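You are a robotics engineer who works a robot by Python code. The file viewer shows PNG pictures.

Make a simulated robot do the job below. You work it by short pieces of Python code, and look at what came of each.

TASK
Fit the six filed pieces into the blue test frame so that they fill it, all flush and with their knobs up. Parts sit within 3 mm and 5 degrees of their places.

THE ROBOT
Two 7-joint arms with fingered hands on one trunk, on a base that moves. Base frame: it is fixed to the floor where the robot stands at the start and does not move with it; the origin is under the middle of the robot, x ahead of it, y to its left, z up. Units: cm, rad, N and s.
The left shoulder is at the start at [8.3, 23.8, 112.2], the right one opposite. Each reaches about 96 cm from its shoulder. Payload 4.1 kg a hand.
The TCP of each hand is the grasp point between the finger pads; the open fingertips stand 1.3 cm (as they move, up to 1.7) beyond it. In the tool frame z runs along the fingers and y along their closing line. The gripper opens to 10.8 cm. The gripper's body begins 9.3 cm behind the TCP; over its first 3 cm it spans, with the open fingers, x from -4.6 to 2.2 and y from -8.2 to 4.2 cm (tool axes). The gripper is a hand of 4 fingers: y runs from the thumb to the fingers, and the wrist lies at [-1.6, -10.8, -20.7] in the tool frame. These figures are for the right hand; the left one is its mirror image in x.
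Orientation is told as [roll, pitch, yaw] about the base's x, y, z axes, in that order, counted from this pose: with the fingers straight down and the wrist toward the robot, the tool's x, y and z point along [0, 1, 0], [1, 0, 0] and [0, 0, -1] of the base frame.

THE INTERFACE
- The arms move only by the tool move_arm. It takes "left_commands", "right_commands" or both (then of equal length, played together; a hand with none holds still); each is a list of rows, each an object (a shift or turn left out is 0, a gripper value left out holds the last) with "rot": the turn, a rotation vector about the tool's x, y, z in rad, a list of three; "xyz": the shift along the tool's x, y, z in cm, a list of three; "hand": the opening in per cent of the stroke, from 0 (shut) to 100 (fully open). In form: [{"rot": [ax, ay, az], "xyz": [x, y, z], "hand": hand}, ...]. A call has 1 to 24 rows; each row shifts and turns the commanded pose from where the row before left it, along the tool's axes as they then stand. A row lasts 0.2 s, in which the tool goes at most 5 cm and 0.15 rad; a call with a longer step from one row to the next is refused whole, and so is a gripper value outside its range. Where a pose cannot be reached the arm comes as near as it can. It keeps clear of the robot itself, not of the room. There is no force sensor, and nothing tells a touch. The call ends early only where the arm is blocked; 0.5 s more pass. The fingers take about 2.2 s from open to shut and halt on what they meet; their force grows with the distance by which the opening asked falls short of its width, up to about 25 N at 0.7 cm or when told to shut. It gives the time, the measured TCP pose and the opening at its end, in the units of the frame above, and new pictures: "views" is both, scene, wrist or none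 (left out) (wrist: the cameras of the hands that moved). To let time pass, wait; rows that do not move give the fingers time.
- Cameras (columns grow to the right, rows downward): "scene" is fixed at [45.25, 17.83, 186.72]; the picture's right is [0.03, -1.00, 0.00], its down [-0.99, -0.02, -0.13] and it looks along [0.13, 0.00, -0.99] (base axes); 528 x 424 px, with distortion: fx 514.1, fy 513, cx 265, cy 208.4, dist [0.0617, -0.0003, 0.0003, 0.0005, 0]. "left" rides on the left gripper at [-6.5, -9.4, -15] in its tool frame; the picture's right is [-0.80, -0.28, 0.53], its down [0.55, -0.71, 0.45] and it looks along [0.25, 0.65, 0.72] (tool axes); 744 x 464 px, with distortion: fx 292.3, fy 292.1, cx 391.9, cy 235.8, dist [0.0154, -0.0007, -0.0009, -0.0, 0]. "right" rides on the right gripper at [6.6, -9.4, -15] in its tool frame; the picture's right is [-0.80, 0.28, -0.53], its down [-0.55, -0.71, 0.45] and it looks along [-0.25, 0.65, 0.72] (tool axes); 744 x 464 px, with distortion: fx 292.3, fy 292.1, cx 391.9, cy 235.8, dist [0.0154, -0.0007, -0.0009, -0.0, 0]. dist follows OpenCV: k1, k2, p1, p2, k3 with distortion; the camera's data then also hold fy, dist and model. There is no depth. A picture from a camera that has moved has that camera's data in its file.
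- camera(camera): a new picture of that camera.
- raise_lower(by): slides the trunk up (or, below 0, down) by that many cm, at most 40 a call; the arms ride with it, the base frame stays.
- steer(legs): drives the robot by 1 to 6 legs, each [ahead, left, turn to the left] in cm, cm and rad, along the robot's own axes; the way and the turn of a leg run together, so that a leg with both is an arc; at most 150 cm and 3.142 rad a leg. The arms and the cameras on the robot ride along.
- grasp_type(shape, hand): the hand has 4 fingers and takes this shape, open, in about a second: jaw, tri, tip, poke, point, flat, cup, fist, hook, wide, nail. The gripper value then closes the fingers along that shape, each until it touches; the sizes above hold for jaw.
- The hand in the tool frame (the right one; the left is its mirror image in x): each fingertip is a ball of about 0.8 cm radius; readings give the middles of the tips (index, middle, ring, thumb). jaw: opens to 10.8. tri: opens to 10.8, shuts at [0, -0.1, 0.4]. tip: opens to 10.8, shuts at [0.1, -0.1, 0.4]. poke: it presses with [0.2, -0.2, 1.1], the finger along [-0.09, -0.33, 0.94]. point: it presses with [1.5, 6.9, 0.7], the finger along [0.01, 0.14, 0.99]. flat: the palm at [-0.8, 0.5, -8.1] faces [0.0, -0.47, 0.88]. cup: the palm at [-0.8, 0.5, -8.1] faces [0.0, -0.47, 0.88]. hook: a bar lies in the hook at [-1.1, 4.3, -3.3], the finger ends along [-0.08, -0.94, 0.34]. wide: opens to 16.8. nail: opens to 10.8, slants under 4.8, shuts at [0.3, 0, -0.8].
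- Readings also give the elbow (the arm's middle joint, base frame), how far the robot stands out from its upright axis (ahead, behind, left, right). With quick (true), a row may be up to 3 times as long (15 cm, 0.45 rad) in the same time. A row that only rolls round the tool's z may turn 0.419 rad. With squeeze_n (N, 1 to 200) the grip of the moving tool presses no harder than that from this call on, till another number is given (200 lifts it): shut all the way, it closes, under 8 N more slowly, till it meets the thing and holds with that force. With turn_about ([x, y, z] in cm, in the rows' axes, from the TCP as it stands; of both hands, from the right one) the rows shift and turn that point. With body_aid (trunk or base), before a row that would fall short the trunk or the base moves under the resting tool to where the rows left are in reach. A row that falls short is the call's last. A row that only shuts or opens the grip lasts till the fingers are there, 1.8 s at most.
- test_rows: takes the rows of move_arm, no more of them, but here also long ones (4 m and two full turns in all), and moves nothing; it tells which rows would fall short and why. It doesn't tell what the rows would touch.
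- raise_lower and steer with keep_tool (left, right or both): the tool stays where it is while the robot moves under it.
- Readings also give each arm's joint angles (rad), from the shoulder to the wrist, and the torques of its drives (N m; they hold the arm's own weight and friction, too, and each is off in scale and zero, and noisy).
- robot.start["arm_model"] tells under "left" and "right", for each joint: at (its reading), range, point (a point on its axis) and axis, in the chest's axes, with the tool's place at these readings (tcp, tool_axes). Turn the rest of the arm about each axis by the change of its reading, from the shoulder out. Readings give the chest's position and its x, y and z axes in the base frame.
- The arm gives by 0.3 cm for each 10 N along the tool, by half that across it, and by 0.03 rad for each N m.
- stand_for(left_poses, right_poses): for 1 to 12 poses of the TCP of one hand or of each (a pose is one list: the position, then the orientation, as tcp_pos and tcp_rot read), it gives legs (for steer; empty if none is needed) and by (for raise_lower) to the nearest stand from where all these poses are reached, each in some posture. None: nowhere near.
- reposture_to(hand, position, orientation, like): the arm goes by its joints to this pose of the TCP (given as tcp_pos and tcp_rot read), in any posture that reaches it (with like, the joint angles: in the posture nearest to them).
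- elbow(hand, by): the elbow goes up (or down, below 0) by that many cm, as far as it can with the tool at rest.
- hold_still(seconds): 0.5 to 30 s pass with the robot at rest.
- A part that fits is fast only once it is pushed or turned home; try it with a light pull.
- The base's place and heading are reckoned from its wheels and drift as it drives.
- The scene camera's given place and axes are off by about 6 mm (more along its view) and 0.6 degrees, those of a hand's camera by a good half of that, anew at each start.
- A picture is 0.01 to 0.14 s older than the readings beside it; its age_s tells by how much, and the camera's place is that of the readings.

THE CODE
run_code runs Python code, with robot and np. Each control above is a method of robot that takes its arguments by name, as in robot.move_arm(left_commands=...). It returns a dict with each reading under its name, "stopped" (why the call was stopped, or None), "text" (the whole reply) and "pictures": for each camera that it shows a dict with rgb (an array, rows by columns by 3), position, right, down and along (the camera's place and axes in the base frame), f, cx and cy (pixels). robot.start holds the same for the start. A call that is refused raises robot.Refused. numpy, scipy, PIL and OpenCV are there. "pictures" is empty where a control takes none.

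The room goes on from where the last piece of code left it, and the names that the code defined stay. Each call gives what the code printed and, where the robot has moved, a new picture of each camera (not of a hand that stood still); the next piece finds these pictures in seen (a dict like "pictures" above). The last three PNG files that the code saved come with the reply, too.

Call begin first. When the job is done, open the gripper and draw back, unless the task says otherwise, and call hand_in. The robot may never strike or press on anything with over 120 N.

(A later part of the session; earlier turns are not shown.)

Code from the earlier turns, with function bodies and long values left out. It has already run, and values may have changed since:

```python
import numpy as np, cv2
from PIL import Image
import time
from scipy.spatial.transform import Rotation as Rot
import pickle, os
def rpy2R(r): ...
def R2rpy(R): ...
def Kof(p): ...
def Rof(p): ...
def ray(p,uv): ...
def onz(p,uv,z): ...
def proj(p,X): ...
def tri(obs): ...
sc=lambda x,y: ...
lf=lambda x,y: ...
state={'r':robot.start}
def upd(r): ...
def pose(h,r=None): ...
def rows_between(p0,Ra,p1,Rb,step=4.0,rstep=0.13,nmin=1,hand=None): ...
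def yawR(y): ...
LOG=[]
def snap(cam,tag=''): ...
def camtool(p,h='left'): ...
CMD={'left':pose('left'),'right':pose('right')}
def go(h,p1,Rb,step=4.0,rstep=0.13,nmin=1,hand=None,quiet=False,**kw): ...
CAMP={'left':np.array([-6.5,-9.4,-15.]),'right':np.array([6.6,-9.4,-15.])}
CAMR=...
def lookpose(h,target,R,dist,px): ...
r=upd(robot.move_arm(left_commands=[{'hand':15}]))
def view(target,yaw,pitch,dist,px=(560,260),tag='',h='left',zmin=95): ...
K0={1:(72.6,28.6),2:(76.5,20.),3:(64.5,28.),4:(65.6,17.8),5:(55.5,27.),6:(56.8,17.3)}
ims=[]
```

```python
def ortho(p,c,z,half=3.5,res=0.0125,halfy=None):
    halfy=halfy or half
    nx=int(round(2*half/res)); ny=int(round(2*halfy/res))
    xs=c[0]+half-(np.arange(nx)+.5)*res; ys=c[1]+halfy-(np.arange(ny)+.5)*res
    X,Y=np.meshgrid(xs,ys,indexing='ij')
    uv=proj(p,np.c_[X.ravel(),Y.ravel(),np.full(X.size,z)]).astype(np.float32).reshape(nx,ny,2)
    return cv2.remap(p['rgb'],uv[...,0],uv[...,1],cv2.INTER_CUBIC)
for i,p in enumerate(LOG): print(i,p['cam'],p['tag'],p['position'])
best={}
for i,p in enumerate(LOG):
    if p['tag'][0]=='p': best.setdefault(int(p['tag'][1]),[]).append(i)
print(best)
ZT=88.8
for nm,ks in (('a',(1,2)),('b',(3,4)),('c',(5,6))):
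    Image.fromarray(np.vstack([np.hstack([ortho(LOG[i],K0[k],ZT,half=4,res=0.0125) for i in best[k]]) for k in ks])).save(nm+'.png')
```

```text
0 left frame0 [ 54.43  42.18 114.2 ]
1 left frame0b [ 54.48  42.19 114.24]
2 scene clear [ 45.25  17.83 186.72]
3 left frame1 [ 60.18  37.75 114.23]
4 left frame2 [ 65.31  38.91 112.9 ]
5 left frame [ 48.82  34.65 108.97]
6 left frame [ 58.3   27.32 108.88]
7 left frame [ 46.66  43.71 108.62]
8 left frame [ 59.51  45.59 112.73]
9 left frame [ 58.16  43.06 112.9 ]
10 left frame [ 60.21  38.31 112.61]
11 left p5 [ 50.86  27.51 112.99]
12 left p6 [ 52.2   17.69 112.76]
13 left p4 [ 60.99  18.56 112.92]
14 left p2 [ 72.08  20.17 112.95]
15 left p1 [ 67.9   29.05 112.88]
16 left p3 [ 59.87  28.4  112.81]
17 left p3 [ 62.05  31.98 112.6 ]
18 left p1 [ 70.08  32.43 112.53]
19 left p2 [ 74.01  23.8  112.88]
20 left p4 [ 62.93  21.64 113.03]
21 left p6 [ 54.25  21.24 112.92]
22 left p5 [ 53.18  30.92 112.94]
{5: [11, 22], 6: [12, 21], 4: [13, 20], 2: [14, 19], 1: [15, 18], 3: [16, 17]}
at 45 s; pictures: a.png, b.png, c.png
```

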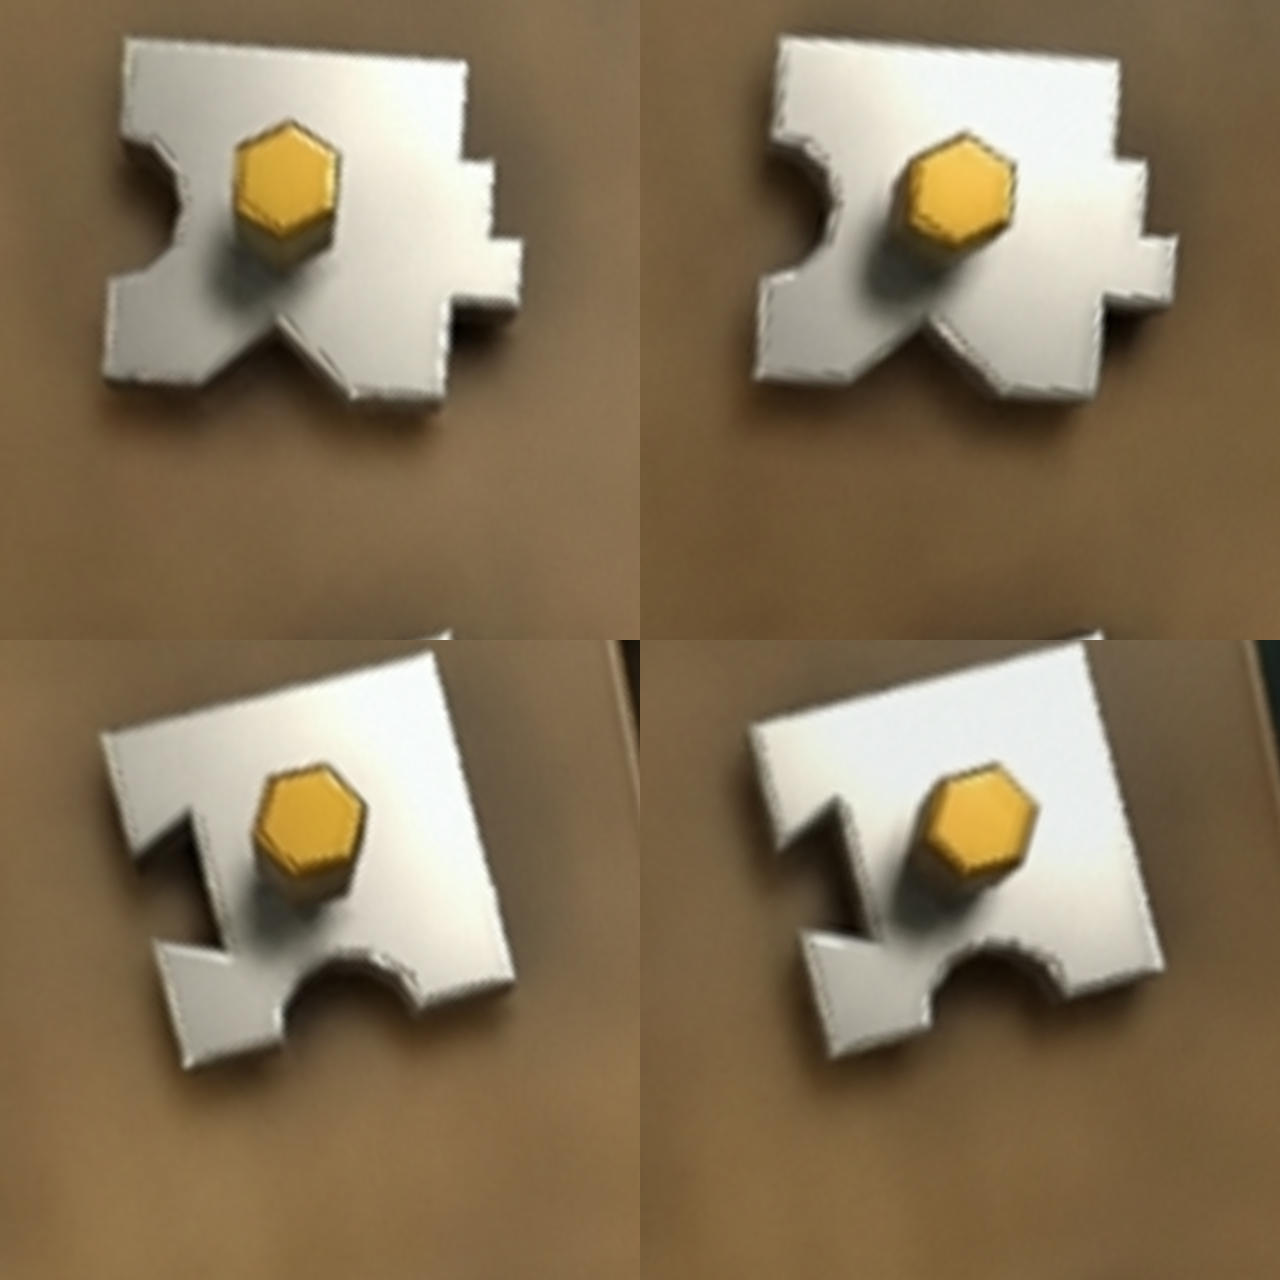

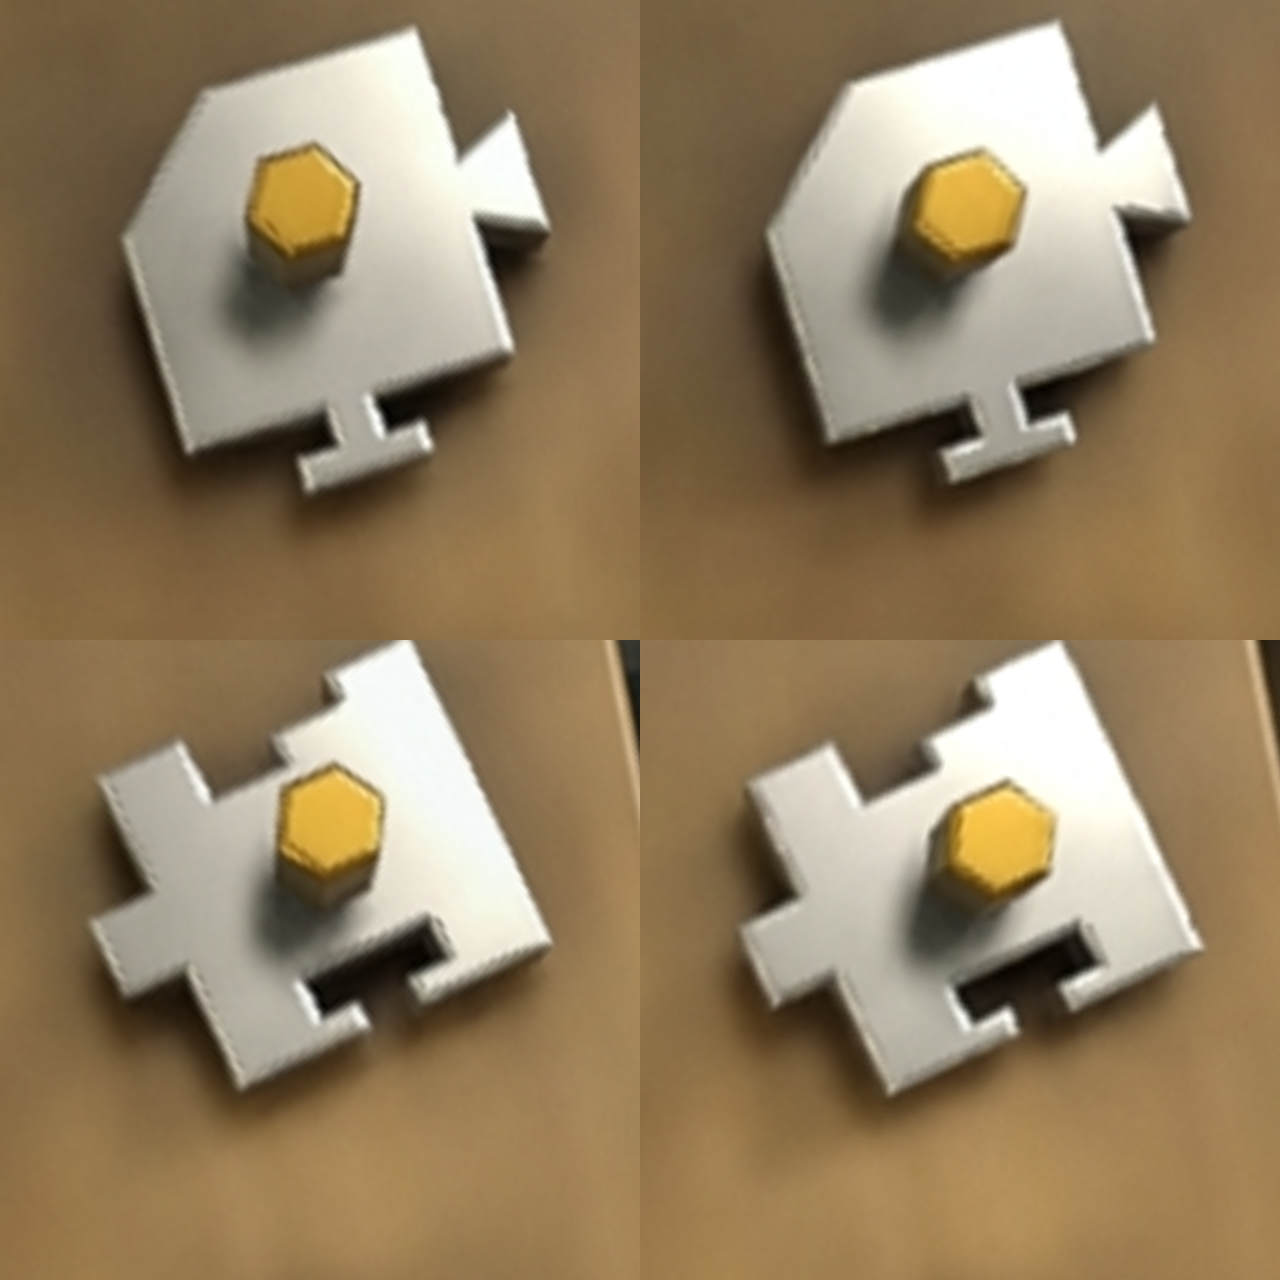

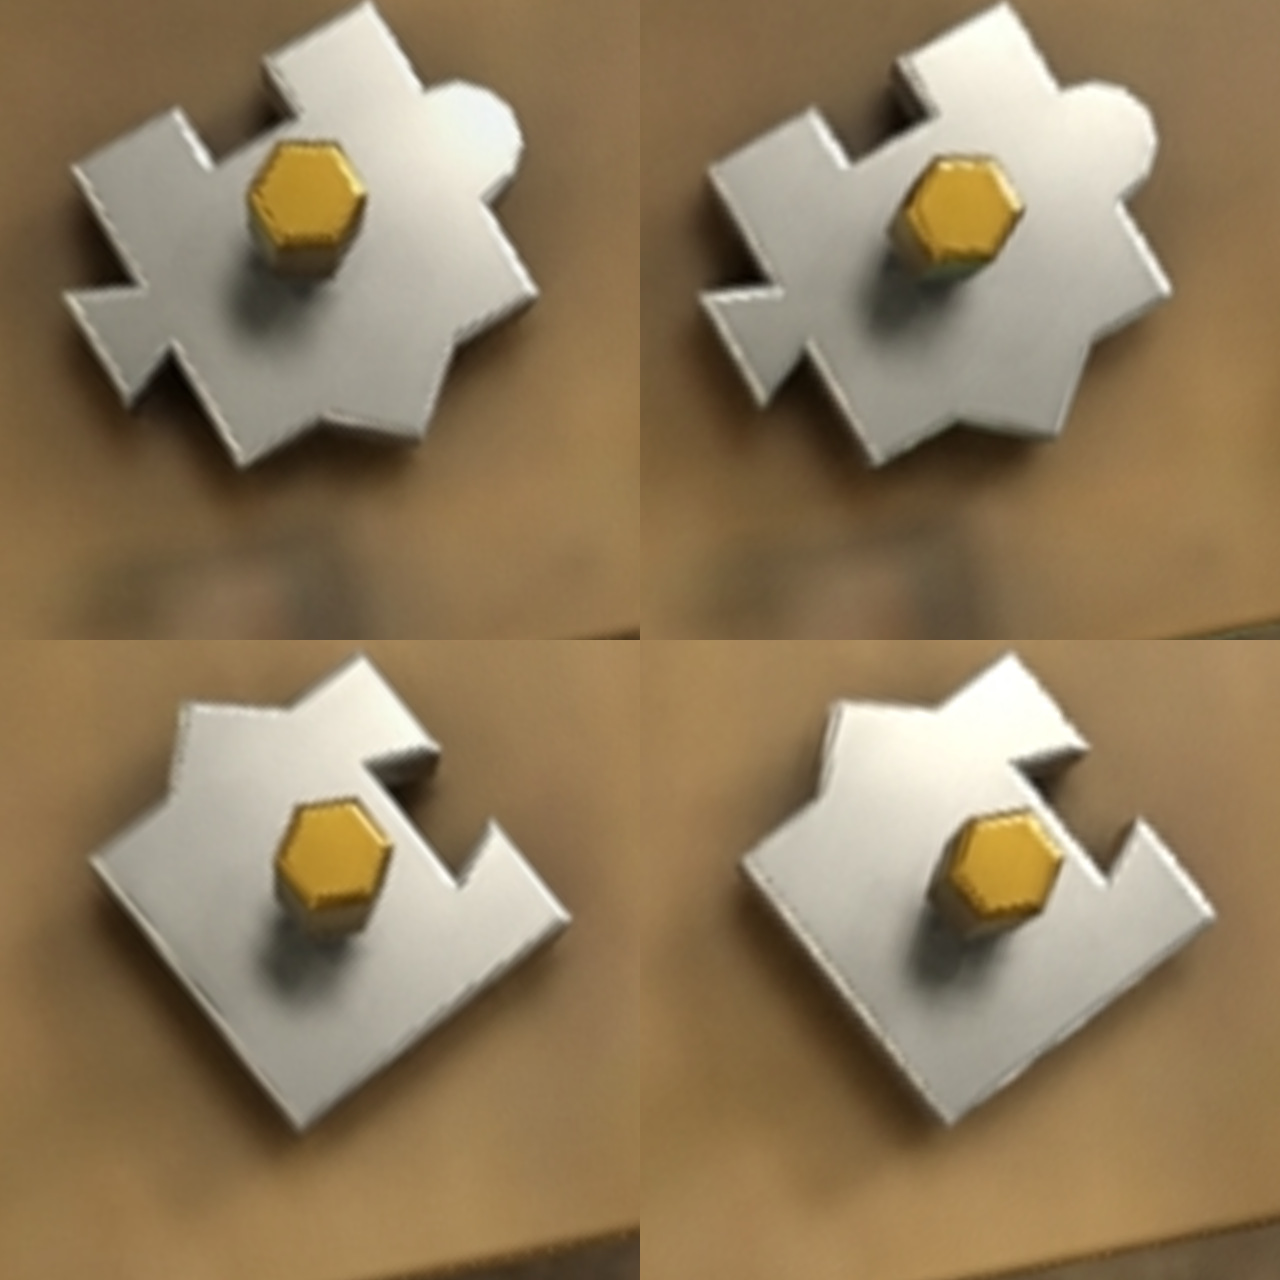

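```python
Image.fromarray(ortho(LOG[9],(62,42.5),89.2,half=11,halfy=9,res=0.02)).save('a.png')
Image.fromarray(ortho(LOG[8],(62,42.5),89.2,half=11,halfy=9,res=0.02)).save('b.png')
```

```text
at 45 s; pictures: a.png, b.png
```

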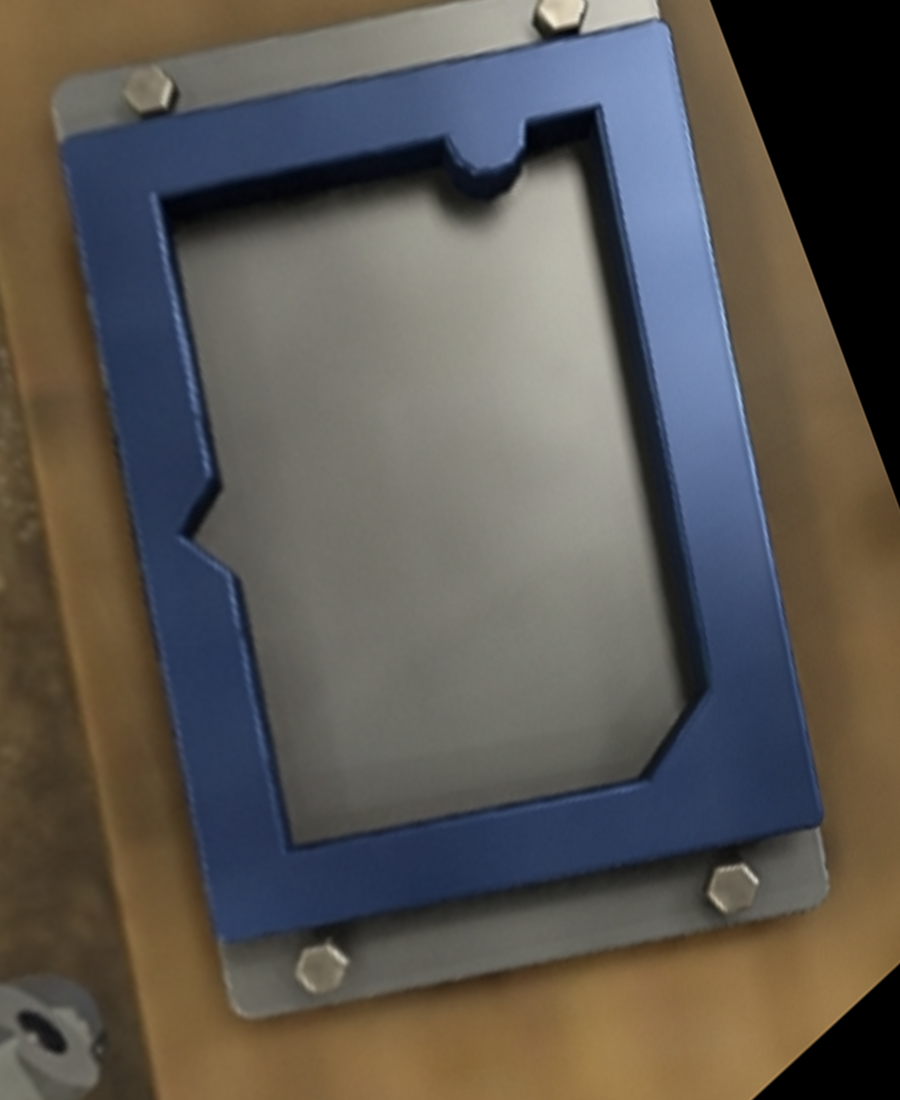

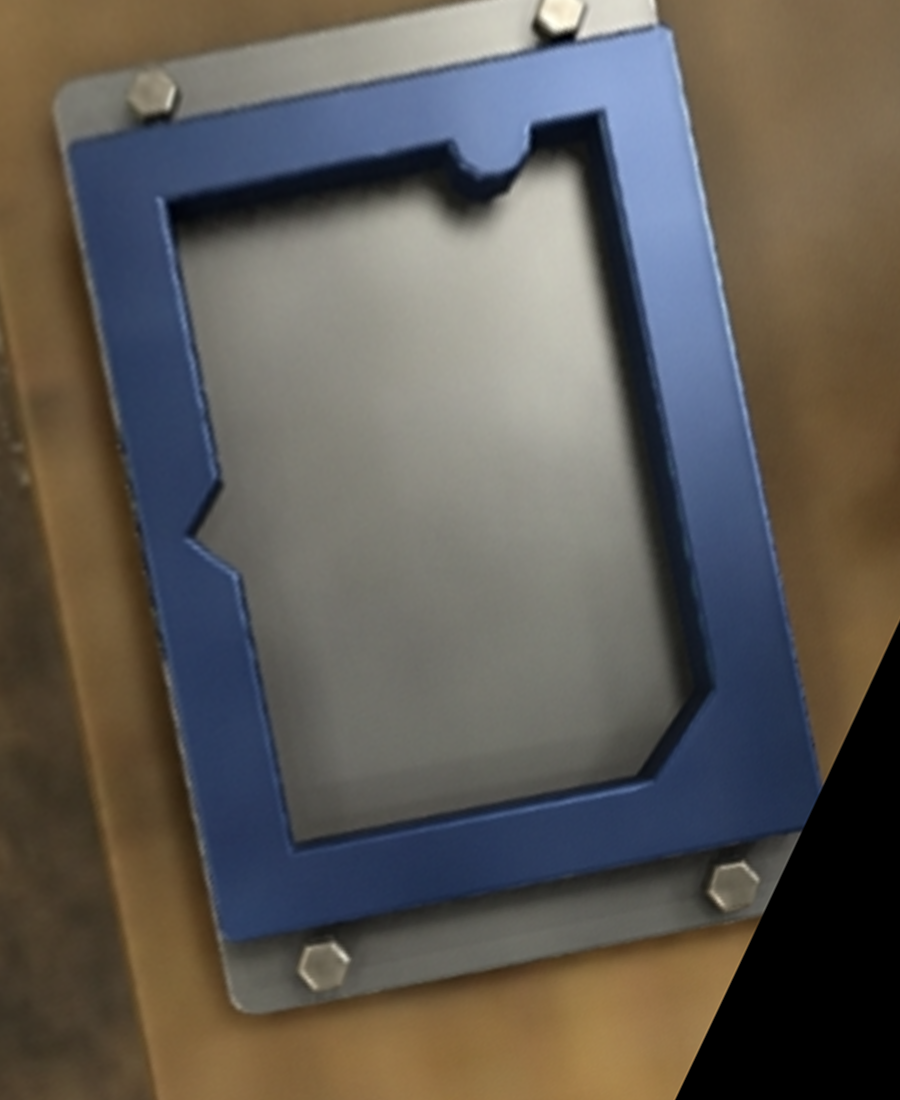

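```python
from scipy.ndimage import map_coordinates, gaussian_filter
from scipy.optimize import least_squares
raw={1:[(125,37),(467,61),(462,160),(495,162),(491,238),(523,240),(520,304),(452,300),(443,399),(352,396),(277,317),(200,386),(103,379),(109,281),(150,272),(180,228),(178,178),(155,145),(122,136)],
2:[(101,735),(433,651),(515,979),(420,1005),(400,972),(355,955),(308,975),(283,1012),(283,1043),(185,1068),(153,940),(228,953),(192,808),(134,858)],
3:[(203,92),(416,26),(458,163),(511,110),(550,229),(475,217),(515,352),(372,394),(385,437),(425,424),(434,448),(306,493),(298,459),(339,446),(327,407),(189,454),(122,241)],
4:[(96,779),(180,740),(213,803),(290,764),(276,735),(345,699),(330,672),(410,634),(552,943),(422,1003),(411,980),(452,957),(433,915),(300,980),(321,1022),(360,1004),(371,1028),(240,1090),(189,968),(126,998),(89,920),(152,891)],
5:[(71,166),(178,106),(214,169),(301,120),(265,60),(369,0),(424,93),(458,80),(500,91),(523,133),(515,178),(483,204),(539,295),(456,345),(423,440),(324,418),(241,467),(174,342),(130,407),(63,293),(141,287)],
6:[(88,860),(171,798),(186,702),(290,711),(361,652),(441,748),(366,765),(459,889),(494,818),(571,917),(300,1132)]}
rawk={1:[(290,120),(341,152),(338,210),(286,240),(235,208),(238,148)],2:[(327,762),(367,808),(349,864),(293,876),(254,830),(271,774)],3:[(315,142),(360,181),(347,241),(292,256),(248,218),(260,157)],
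4:[(335,761),(385,795),(379,853),(326,877),(278,843),(282,785)],5:[(275,142),(336,141),(368,194),(338,246),(279,246),(248,194)],6:[(300,803),(358,797),(392,847),(370,900),(311,908),(277,857)]}
def px2w(pts,c,half,halfy,res,z,p,znew,roff=0):
    pts=np.array(pts,float)
    X=np.c_[c[0]+half-(pts[:,1]-roff)*res,c[1]+halfy-pts[:,0]*res,np.full(len(pts),z)]
    o=p['position']; d=X-o
    return (o+d*((znew-o[2])/d[:,2:3]))[:,:2]
# objects: name -> dict(v=2D vertices, CCW seen from above with material inside; zkey)
def ccw(v):
    a=np.sum(v[:,0]*np.roll(v[:,1],-1)-v[:,1]*np.roll(v[:,0],-1)); return v if a>0 else v[::-1].copy()
OBJ={}
Z={'piece':88.8,'knob':91.0,'frame':89.2}
for k in range(1,7):
    p=LOG[best[k][0]]; ro=640*(1-k%2)
    OBJ[f'p{k}']=dict(v=ccw(px2w(raw[k],K0[k],4,4,.0125,88.8,p,88.8,ro)),z='piece')
    OBJ[f'k{k}']=dict(v=ccw(px2w(rawk[k],K0[k],4,4,.0125,88.8,p,91.0,ro)),z='knob')
fin=[(160,197),(446,138),(457,162),(487,173),(517,157),(526,121),(600,105),(709,688),(647,779),(291,849),(235,575),(187,536),(217,484)]
OBJ['fin']=dict(v=ccw(px2w(fin,(62,42.5),11,9,.02,89.2,LOG[9],89.2))[::-1].copy(),z='frame')
OBJ['fout']=dict(v=ccw(px2w([(60,140),(668,19),(824,823),(218,942)],(62,42.5),11,9,.02,89.2,LOG[9],89.2)),z='frame')
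# hand mask for the left camera
hm=np.zeros((464,744),np.uint8)
cv2.fillPoly(hm,[np.array([(0,190),(60,205),(270,140),(320,148),(395,205),(425,265),(428,330),(395,352),(330,362),(255,310),(135,440),(125,464),(0,464)])],1)
hmo=hm.copy(); cv2.fillPoly(hmo,[np.array([(300,330),(380,300),(445,390),(440,425),(405,428),(330,380)])],1)
def chan(p,kind):
    key='_'+kind
    if key not in p:
        im=p['rgb'].astype(float)
        if kind=='piece': c=im[...,2]
        elif kind=='knob': c=im[...,0]-0.8*im[...,2]
        elif kind=='frame': c=(im[...,2]-im[...,0])*2
        p[key]=gaussian_filter(c,0.5)
    return p[key]
def samples(p,V3,spacing=1.0,margin=1.2):
    uv=proj(p,V3); out=[]
    for i in range(len(V3)):
        j=(i+1)%len(V3); L=np.linalg.norm(uv[j]-uv[i])
        if L<2*margin+0.8 or L>900: continue
        n=max(1,int((L-2*margin)/spacing)); t=(margin+(np.arange(n)+.5)*(L-2*margin)/n)/L
        out.append(np.c_[np.full(n,i),t])
    if not out: return None
    S=np.vstack(out); e=S[:,0].astype(int); t=S[:,1:2]
    A=V3[e];B=V3[(e+1)%len(V3)];X=A+(B-A)*t
    u=proj(p,X); tg=proj(p,X+(B-A)*1e-3)-u; tg/=np.linalg.norm(tg,axis=1,keepdims=True)
    n=np.c_[-tg[:,1],tg[:,0]]   # outward for CCW polygons seen from above
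    return e,t[:,0],X,u,n
def prof(img,u,n,offs):
    pts=u[:,None,:]+n[:,None,:]*offs[None,:,None]
    return map_coordinates(img,[pts[...,1],pts[...,0]],order=1,mode='nearest')
def measure(img,u,n,rng=2.0,thr=8):
    offs=np.arange(-rng-0.75,rng+0.76,0.25); pr=prof(img,u,n,offs)
    g=pr[:,:-4]-pr[:,4:]; o=offs[2:-2]
    k=np.argmax(g[:,1:-1],axis=1)+1; i=np.arange(len(u))
    a,b,c=g[i,k-1],g[i,k],g[i,k+1]
    ok=(b>=a)&(b>=c)&(b>thr)
    # centroid of the peak
    w=np.clip(g-0.6*b[:,None],0,None)*(np.abs(o[None]-o[k][:,None])<=1.0)
    d=(w*o).sum(1)/(w.sum(1)+1e-9)
    return d,b,ok
def V3(name): 
    o=OBJ[name]; return np.c_[o['v'],np.full(len(o['v']),Z[o['z']])]
def overlay(p,polys,box=None,sc=3,cols=None,pts=None):
    if box is None:
        a=np.vstack([proj(p,V) for V in polys]); box=(max(0,int(a[:,0].min())-15),max(0,int(a[:,1].min())-15),min(p['rgb'].shape[1],int(a[:,0].max())+15),min(p['rgb'].shape[0],int(a[:,1].max())+15))
    im=cv2.resize(p['rgb'][box[1]:box[3],box[0]:box[2]],None,fx=sc,fy=sc,interpolation=cv2.INTER_CUBIC)
    for i,V in enumerate(polys):
        uv=(proj(p,V)-box[:2]+.5)*sc-.5
        if np.abs(uv).max()<1e4: cv2.polylines(im,[np.round(uv*16).astype(np.int32)],True,cols[i] if cols else (255,0,0),1,cv2.LINE_AA,4)
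    if pts is not None:
        for q in (pts-box[:2]+.5)*sc-.5: cv2.circle(im,tuple(np.round(q*16).astype(int).tolist()),16,(0,255,0),-1,cv2.LINE_AA,4)
    return im
Image.fromarray(overlay(LOG[22],[V3(n) for n in OBJ],box=(300,0,744,330))).save('a.png')
Image.fromarray(overlay(LOG[6],[V3(n) for n in OBJ if n[0]=='f'],box=(400,100,744,464))).save('b.png')
e,t,X,u,n=samples(LOG[11],V3('p5')); print(np.mean(np.sum((u-u.mean(0))*n,1)))
```

```text
27.443609948051897
at 45 s; pictures: a.png, b.png
```

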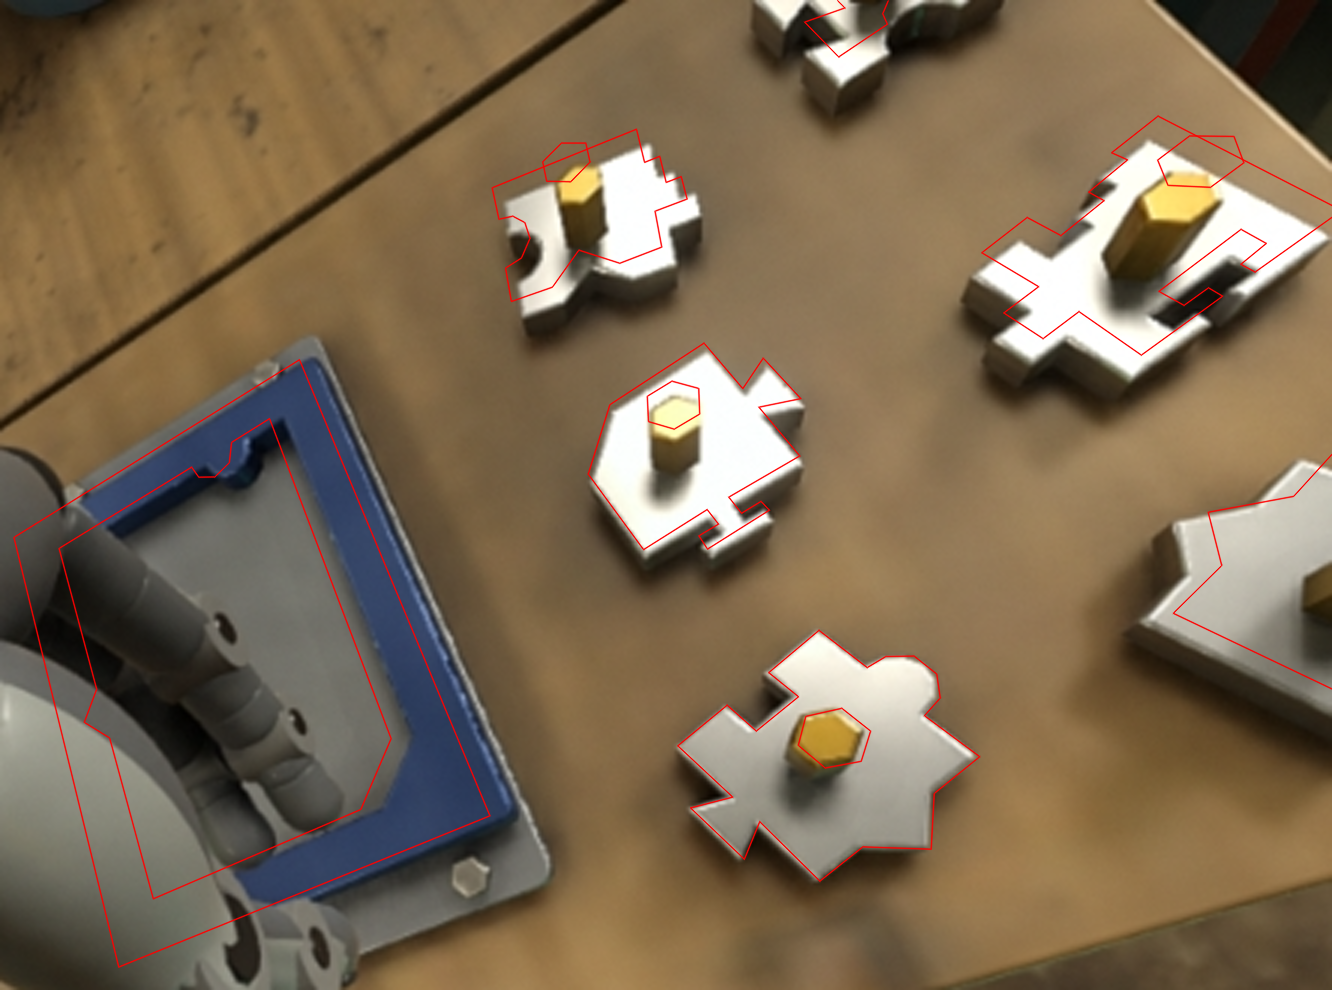

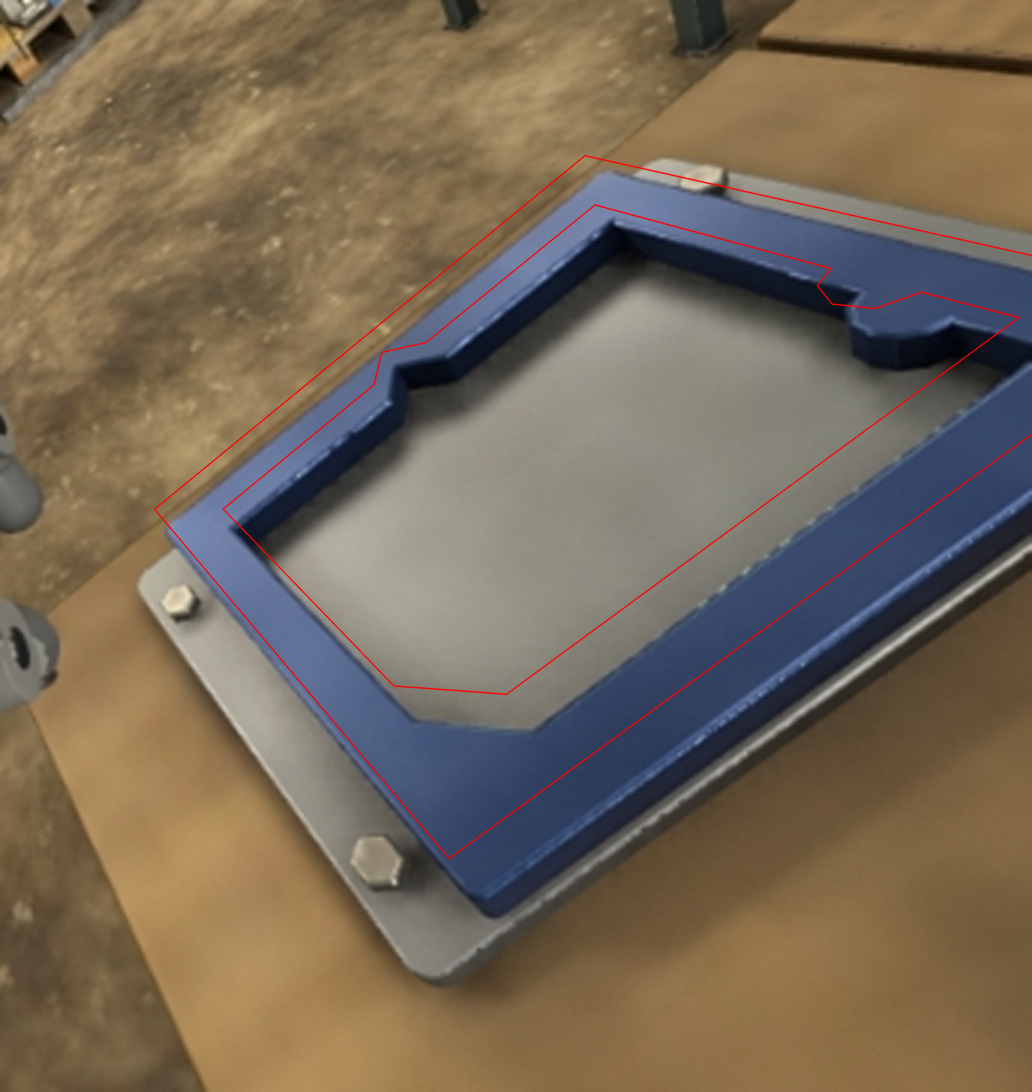

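```python
def reheight(name,p,znew):
    V=V3(name); o=p['position']; d=V-o
    OBJ[name]['v']=(o+d*((znew-o[2])/d[:,2:3]))[:,:2]
for k in range(1,7):
    reheight(f'p{k}',LOG[best[k][0]],88.1); reheight(f'k{k}',LOG[best[k][0]],90.3)
reheight('fin',LOG[9],88.5);reheight('fout',LOG[9],88.5)
Z.update(piece=88.1,knob=90.3,frame=88.5)
def okmask(p,u,m=3):
    H,W=p['rgb'].shape[:2]
    ok=(u[:,0]>m)&(u[:,0]<W-1-m)&(u[:,1]>m)&(u[:,1]<H-1-m)
    M=p.get('mask')
    if M is not None:
        ui=np.clip(np.round(u).astype(int),0,[W-1,H-1]); ok&=M[ui[:,1],ui[:,0]]==0
    return ok
VIEWS=[i for i in range(len(LOG)) if i not in (0,2)]
for i in VIEWS: LOG[i]['mask']=hmo if i<5 else hm
def coarse(p,img,Vs,rng=9):
    us=[];ns=[]
    for V in Vs:
        s=samples(p,V,spacing=1.5)
        if s is None: continue
        us.append(s[3]);ns.append(s[4])
    if not us: return None
    u=np.vstack(us);n=np.vstack(ns);ok=okmask(p,u)
    if ok.mean()<0.6: return None
    u=u[ok];n=n[ok]
    gy,gx=np.gradient(gaussian_filter(img,0.6))
    sh=np.array([(a,b) for a in np.arange(-rng,rng+.1,.5) for b in np.arange(-rng,rng+.1,.5)])
    q=u[None]+sh[:,None]
    g=-(map_coordinates(gx,[q[...,1],q[...,0]],order=1)*n[:,0]+map_coordinates(gy,[q[...,1],q[...,0]],order=1)*n[:,1])
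    s=np.tanh(g/15).mean(1); k=np.argmax(s)
    return sh[k],s[k]
CO={}
for i in VIEWS:
    p=LOG[i]; line=[]
    for k in range(1,7):
        c=coarse(p,chan(p,'piece'),[V3(f'p{k}')])
        if c is not None: CO[i,f'p{k}']=c; line.append(f'p{k} {c[0]} {c[1]:.2f}')
    c=coarse(p,chan(p,'frame'),[V3('fin'),V3('fout')])
    if c is not None: CO[i,'fin']=c; line.append(f'f {c[0]} {c[1]:.2f}')
    print(i,' | '.join(line))
```

```text
1 p1 [6. 2.] 0.97 | p2 [6. 3.] 0.85 | p3 [3.5 3. ] 0.99 | f [5. 1.] 0.79
3 p1 [6.  3.5] 1.00
4 
5 f [8.  6.5] 0.50
6 f [3.  4.5] 0.66
7 p1 [9. 3.] 0.52 | f [5. 0.] 0.64
8 p1 [3. 5.] 0.99 | f [3.  0.5] 0.92
9 f [-0.5  0. ] 0.92
10 f [-3. -2.] 0.91
11 p3 [0.5 0. ] 0.99 | p5 [0. 0.] 0.98 | f [2.5 0. ] 0.83
12 p3 [2.5 1.5] 0.84 | p4 [-1.  5.] 0.97 | p5 [2.5 1. ] 0.90 | p6 [0. 0.] 0.98 | f [3. 1.] 0.86
13 p1 [3. 2.] 0.91 | p2 [-1.  2.] 0.98 | p3 [ 3.5 -1.5] 0.94 | p4 [0. 0.] 0.99 | p6 [ 1.5 -5. ] 0.92 | f [ 4. -1.] 0.87
14 p1 [3.5 0. ] 0.91 | p2 [0. 0.] 0.99 | p4 [ 0.5 -3. ] 0.89
15 p1 [0. 0.] 0.98 | p3 [ 1. -5.] 0.96 | p5 [ 1.5 -6. ] 0.92
16 p1 [-0.5  4.5] 0.98 | p3 [0. 0.] 0.99 | p5 [ 0.  -1.5] 0.94 | f [2.5 0.5] 0.88
17 p1 [5.5 1.5] 1.00 | p2 [4. 4.] 1.00 | p3 [ 2. -1.] 0.99 | p5 [ 1.  -2.5] 0.94 | f [ 5.  -2.5] 0.88
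18 p1 [4. 0.] 0.98 | p2 [2.5 2. ] 0.99 | p3 [ 0. -4.] 0.93
19 p1 [ 4.5 -4. ] 0.92 | p2 [ 2.5 -2. ] 0.99 | p3 [ 1.5 -8.5] 0.91 | p4 [ 0.  -4.5] 0.82
20 p1 [ 5.  -0.5] 0.92 | p2 [4.5 0.5] 1.00 | p3 [ 3.5 -2.5] 0.96 | p4 [4. 1.] 0.99 | p5 [ 3.  -3.5] 0.93 | p6 [ 0. -3.] 0.90
21 p1 [7.5 0.5] 0.81 | p2 [6. 2.] 0.92 | p3 [ 5.5 -1. ] 0.96 | p4 [6.5 2. ] 1.00 | p5 [ 6. -1.] 0.94 | p6 [3.5 0. ] 0.98
22 p1 [3.5 1.5] 0.96 | p3 [1.5 0.5] 1.00 | p4 [2.5 3.5] 1.00 | p5 [0.5 0.5] 0.98
at 45 s; pictures: none, as the robot has not moved
```

```python
def undist(p,uv):
    return cv2.undistortPoints(np.array(uv,float).reshape(-1,1,2),Kof(p),np.array(p['dist'])).reshape(-1,2)
def knobmask(p,names=None,shift=None,polys=None):
    H,W=p['rgb'].shape[:2]; M=np.zeros((H,W),np.uint8)
    if polys is None:
        polys=[]
        for k in range(1,7):
            V=V3(f'k{k}'); B=V.copy(); B[:,2]=Z['piece']; polys.append(np.vstack([V,B]))
    for V in polys:
        uv=proj(p,V)+(0 if shift is None else shift)
        if np.abs(uv).max()>3000: continue
        cv2.fillConvexPoly(M,cv2.convexHull(np.round(uv).astype(np.int32)),1)
    return cv2.dilate(M,np.ones((5,5),np.uint8))
def edge_obs(p,img,V,rng,shift=None,extra=None,thr=8,grp=8):
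    s=samples(p,V)
    if s is None: return []
    e,t,X,u,n=s
    if shift is not None: u=u+shift
    ok=okmask(p,u)
    if extra is not None:
        H,W=extra.shape; ui=np.clip(np.round(u).astype(int),0,[W-1,H-1]); ok&=extra[ui[:,1],ui[:,0]]==0
    if not ok.any(): return []
    e,t,u,n=e[ok],t[ok],u[ok],n[ok]
    d,b,ok=measure(img,u,n,rng,thr)
    out=[]
    for ei in np.unique(e):
        idx=np.where(e==ei)[0]
        for g in np.array_split(idx,max(1,min(6,int(round(len(idx)/grp))))):
            gg=g[ok[g]]
            if len(gg)<max(1,0.5*len(g)): continue
            md=np.median(d[gg]); gg=gg[np.abs(d[gg]-md)<0.6]
            if len(gg)==0: continue
            q=(u[gg]+n[gg]*d[gg,None]).mean(0)
            out.append((ei,q,np.sqrt(min(len(gg),8)/8)))
    return out
def corrected(p,dm,dv=None):
    q=dict(p); R=Rof(p); pos=p['position']+R@dm[:3]; R=R@Rot.from_rotvec(dm[3:]).as_matrix()
    if dv is not None: pos=pos+dv[:3]; R=Rot.from_rotvec(dv[3:]).as_matrix()@R
    q['position']=pos; q['right'],q['down'],q['along']=R.T; return q
DM=np.zeros(6); DV={i:np.zeros(6) for i in VIEWS}
names=list(OBJ)
for i in VIEWS:
    for kd in ('piece','knob','frame'): chan(LOG[i],kd)
def collect(first,rng,useknob):
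    obs=[]
    for i in VIEWS:
        p=corrected(LOG[i],DM,DV[i]); km=knobmask(p)
        for nm in names:
            sh=None
            if first:
                key=(i,'fin' if nm[0]=='f' else 'p'+nm[1])
                if key not in CO or CO[key][1]<0.75: continue
                sh=CO[key][0]
            if nm[0]=='k' and not useknob: continue
            V=V3(nm)
            c=(V-p['position'])@Rof(p)
            if c[:,2].min()<4: continue
            for ei,q,w in edge_obs(p,chan(p,OBJ[nm]['z']),V,rng,sh,km if nm[0]=='p' else None):
                obs.append((i,nm,ei,q,w*(0.6 if nm=='fout' else 1)))
    return obs
def BA(obs,sp=0.1,sr=0.003,iters=5,sig=0.3):
    global DM
    off={};n=0
    for nm in names: off[nm]=n; n+=len(OBJ[nm]['v'])
    NV=n; zk=list(Z); zi=np.concatenate([[zk.index(OBJ[nm]['z'])]*len(OBJ[nm]['v']) for nm in names])
    vi=np.array([VIEWS.index(o[0]) for o in obs]); ia=np.array([off[o[1]]+o[2] for o in obs]); ib=np.array([off[o[1]]+(o[2]+1)%len(OBJ[o[1]]['v']) for o in obs])
    q=np.array([np.r_[undist(LOG[o[0]],o[3])[0],1] for o in obs]); w=np.array([o[4] for o in obs])
    R_=np.array([Rof(LOG[i]) for i in VIEWS]); P_=np.array([LOG[i]['position'] for i in VIEWS])
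    x=np.r_[DM,np.concatenate([DV[i] for i in VIEWS]),[Z[k] for k in zk],np.vstack([OBJ[nm]['v'] for nm in names]).ravel()]
    nv=len(VIEWS); x0=x.copy(); x0[:6+6*nv]=0
    pw=np.r_[[1/.35]*3,[1/.006]*3,([1/sp]*3+[1/sr]*3)*nv,[1/5]*len(zk),[1/1.0]*(2*NV)]
    def res(x):
        dm=x[:6];dv=x[6:6+6*nv].reshape(-1,6);z=x[6+6*nv:6+6*nv+len(zk)];v=np.c_[x[6+6*nv+len(zk):].reshape(-1,2),z[zi]]
        P=P_+R_@dm[:3]+dv[:,:3]; R=Rot.from_rotvec(dv[:,3:]).as_matrix()@R_@Rot.from_rotvec(dm[3:]).as_matrix()
        N=np.cross(v[ia]-P[vi],v[ib]-P[vi]); l=np.einsum('ni,nij->nj',N,R[vi])
        return 292.*(l*q).sum(1)/np.hypot(l[:,0],l[:,1])
    for it in range(iters):
        r=res(x); J=np.empty((len(r),len(x)))
        for j in range(len(x)):
            xx=x.copy();xx[j]+=1e-5;J[:,j]=(res(xx)-r)/1e-5
        c=max(0.4,3.0/(it+1)**1.5) if np.median(np.abs(r))>0.5 else 0.4
        W=w/sig/np.sqrt(1+(r/c)**2) if (it>0 or np.median(np.abs(r))<0.5) else w/sig
        A=J*W[:,None]; H=A.T@A+np.diag(pw**2); g=A.T@(r*W)+pw**2*(x-x0)
        x=x-np.linalg.solve(H,g)
    r=res(x); sd=np.sqrt(np.diag(np.linalg.inv(H)))
    DM=x[:6].copy()
    for k,i in enumerate(VIEWS): DV[i]=x[6+6*k:12+6*k].copy()
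    for k,kk in enumerate(zk): Z[kk]=x[6+6*nv+k]
    v=x[6+6*nv+len(zk):].reshape(-1,2)
    for nm in names: OBJ[nm]['v']=v[off[nm]:off[nm]+len(OBJ[nm]['v'])].copy()
    print('n',len(r),'med',np.median(np.abs(r)).round(3),'DM',DM.round(4),'sd',sd[:6].round(4),{k:round(float(v),3) for k,v in Z.items()},sd[6+6*nv:9+6*nv].round(3))
    return r
t0=time.time()
before={k:Z[k] for k in Z}
r=BA(collect(True,2.5,False),iters=6)
print(time.time()-t0)
r=BA(collect(False,2.0,False),iters=4)
for i in VIEWS: print(i,DV[i].round(3))
```

```text
n 2250 med 0.135 DM [ 0.109   0.2043  0.1436 -0.0063 -0.0081 -0.0062] sd [0.1145 0.0678 0.1987 0.0013 0.0011 0.0021] {'piece': 87.208, 'knob': 90.3, 'frame': 87.938} [0.234 5.    0.234]
2.059147596359253
n 3004 med 0.145 DM [ 0.1344  0.2983  0.2506 -0.0057 -0.0068 -0.0063] sd [0.0652 0.0498 0.0964 0.0011 0.001  0.0016] {'piece': 87.056, 'knob': 90.3, 'frame': 87.812} [0.118 5.    0.117]
1 [-0.028  0.05  -0.031 -0.002  0.    -0.001]
3 [ 0.082 -0.081 -0.109  0.     0.     0.   ]
4 [ 0.015  0.012  0.023  0.001 -0.001 -0.001]
5 [ 0.053  0.029  0.022 -0.003  0.001  0.001]
6 [ 0.056 -0.018  0.025  0.003  0.001  0.   ]
7 [-0.034  0.069  0.011 -0.003  0.004  0.002]
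8 [-0.048 -0.048  0.016  0.001 -0.002  0.002]
9 [ 0.028  0.001 -0.055 -0.001  0.     0.   ]
10 [ 0.003 -0.031 -0.103  0.003 -0.002  0.001]
11 [-0.054  0.027 -0.006 -0.001  0.002 -0.002]
12 [ 0.012 -0.028 -0.014  0.001  0.001  0.   ]
13 [-0.069 -0.039  0.081  0.     0.001 -0.002]
14 [ 0.034  0.012  0.044 -0.     0.001 -0.   ]
15 [ 0.01  -0.035  0.046  0.001  0.    -0.003]
16 [ 0.013  0.059  0.015  0.001 -0.002  0.   ]
17 [-0.008  0.049  0.126  0.001 -0.     0.   ]
18 [ 0.004  0.094 -0.03  -0.001 -0.001 -0.   ]
19 [-0.094 -0.03  -0.058  0.002 -0.001  0.   ]
20 [ 0.083 -0.029 -0.09   0.     0.002  0.001]
21 [-0.003  0.092  0.108 -0.    -0.     0.   ]
22 [ 0.017 -0.121 -0.018 -0.     0.002 -0.001]
at 45 s; pictures: none, as the robot has not moved
```

```python
CV=lambda i: corrected(LOG[i],DM,DV[i])
for k in range(1,7):
    i=best[k][0]; ro=640*(1-k%2)
    pts=np.array(rawk[k],float); X=np.c_[K0[k][0]+4-(pts[:,1]-ro)*.0125,K0[k][1]+4-pts[:,0]*.0125,np.full(6,88.8)]
    OBJ[f'k{k}']['uv']=proj(LOG[i],X)
sc_=[]
for zk in np.arange(88.6,90.4,0.1):
    s=0
    for k in range(1,7):
        OBJ[f'k{k}']['v']=ccw(onz(CV(best[k][0]),OBJ[f'k{k}']['uv'],zk)[:,:2]); Z['knob']=zk
        for i in VIEWS:
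            p=CV(i); V=V3(f'k{k}')
            if ((V-p['position'])@Rof(p))[:,2].min()<4: continue
            sm=samples(p,V)
            if sm is None: continue
            ok=okmask(p,sm[3])
            if ok.all():
                pr=prof(chan(p,'knob'),sm[3],sm[4],np.array([-.8,.8])); s+=np.tanh((pr[:,0]-pr[:,1])/30).mean()
    sc_.append((s,zk))
print(np.round(sc_,1).tolist())
zk=max(sc_)[1]; Z['knob']=zk
for k in range(1,7): OBJ[f'k{k}']['v']=ccw(onz(CV(best[k][0]),OBJ[f'k{k}']['uv'],zk)[:,:2])
r=BA(collect(False,1.5,True),iters=4,sp=0.07,sr=0.002)
r=BA(collect(False,1.25,True),iters=4,sp=0.07,sr=0.002)
Image.fromarray(overlay(CV(22),[V3(n) for n in OBJ],box=(400,0,744,330),sc=4)).save('a.png')
Image.fromarray(overlay(CV(6),[V3(n) for n in OBJ if n[0]=='f'],box=(400,100,744,464))).save('b.png')
```

```text
[[25.6, 88.6], [29.2, 88.7], [33.1, 88.8], [36.8, 88.9], [38.9, 89.0], [38.3, 89.1], [34.5, 89.2], [28.4, 89.3], [23.7, 89.4], [20.0, 89.5], [17.3, 89.6], [14.6, 89.7], [12.8, 89.8], [11.4, 89.9], [10.2, 90.0], [9.2, 90.1], [8.2, 90.2], [7.3, 90.3], [6.4, 90.4]]
n 3418 med 0.154 DM [ 0.1384  0.3006  0.2675 -0.0067 -0.0065 -0.0069] sd [0.0478 0.0366 0.0707 0.0009 0.0007 0.0012] {'piece': 87.057, 'knob': 89.02, 'frame': 87.81} [0.087 0.086 0.086]
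n 3333 med 0.152 DM [ 0.1342  0.3003  0.268  -0.0068 -0.0063 -0.0069] sd [0.0479 0.0366 0.0707 0.0009 0.0007 0.0012] {'piece': 87.054, 'knob': 89.023, 'frame': 87.806} [0.087 0.086 0.086]
at 45 s; pictures: a.png, b.png
```

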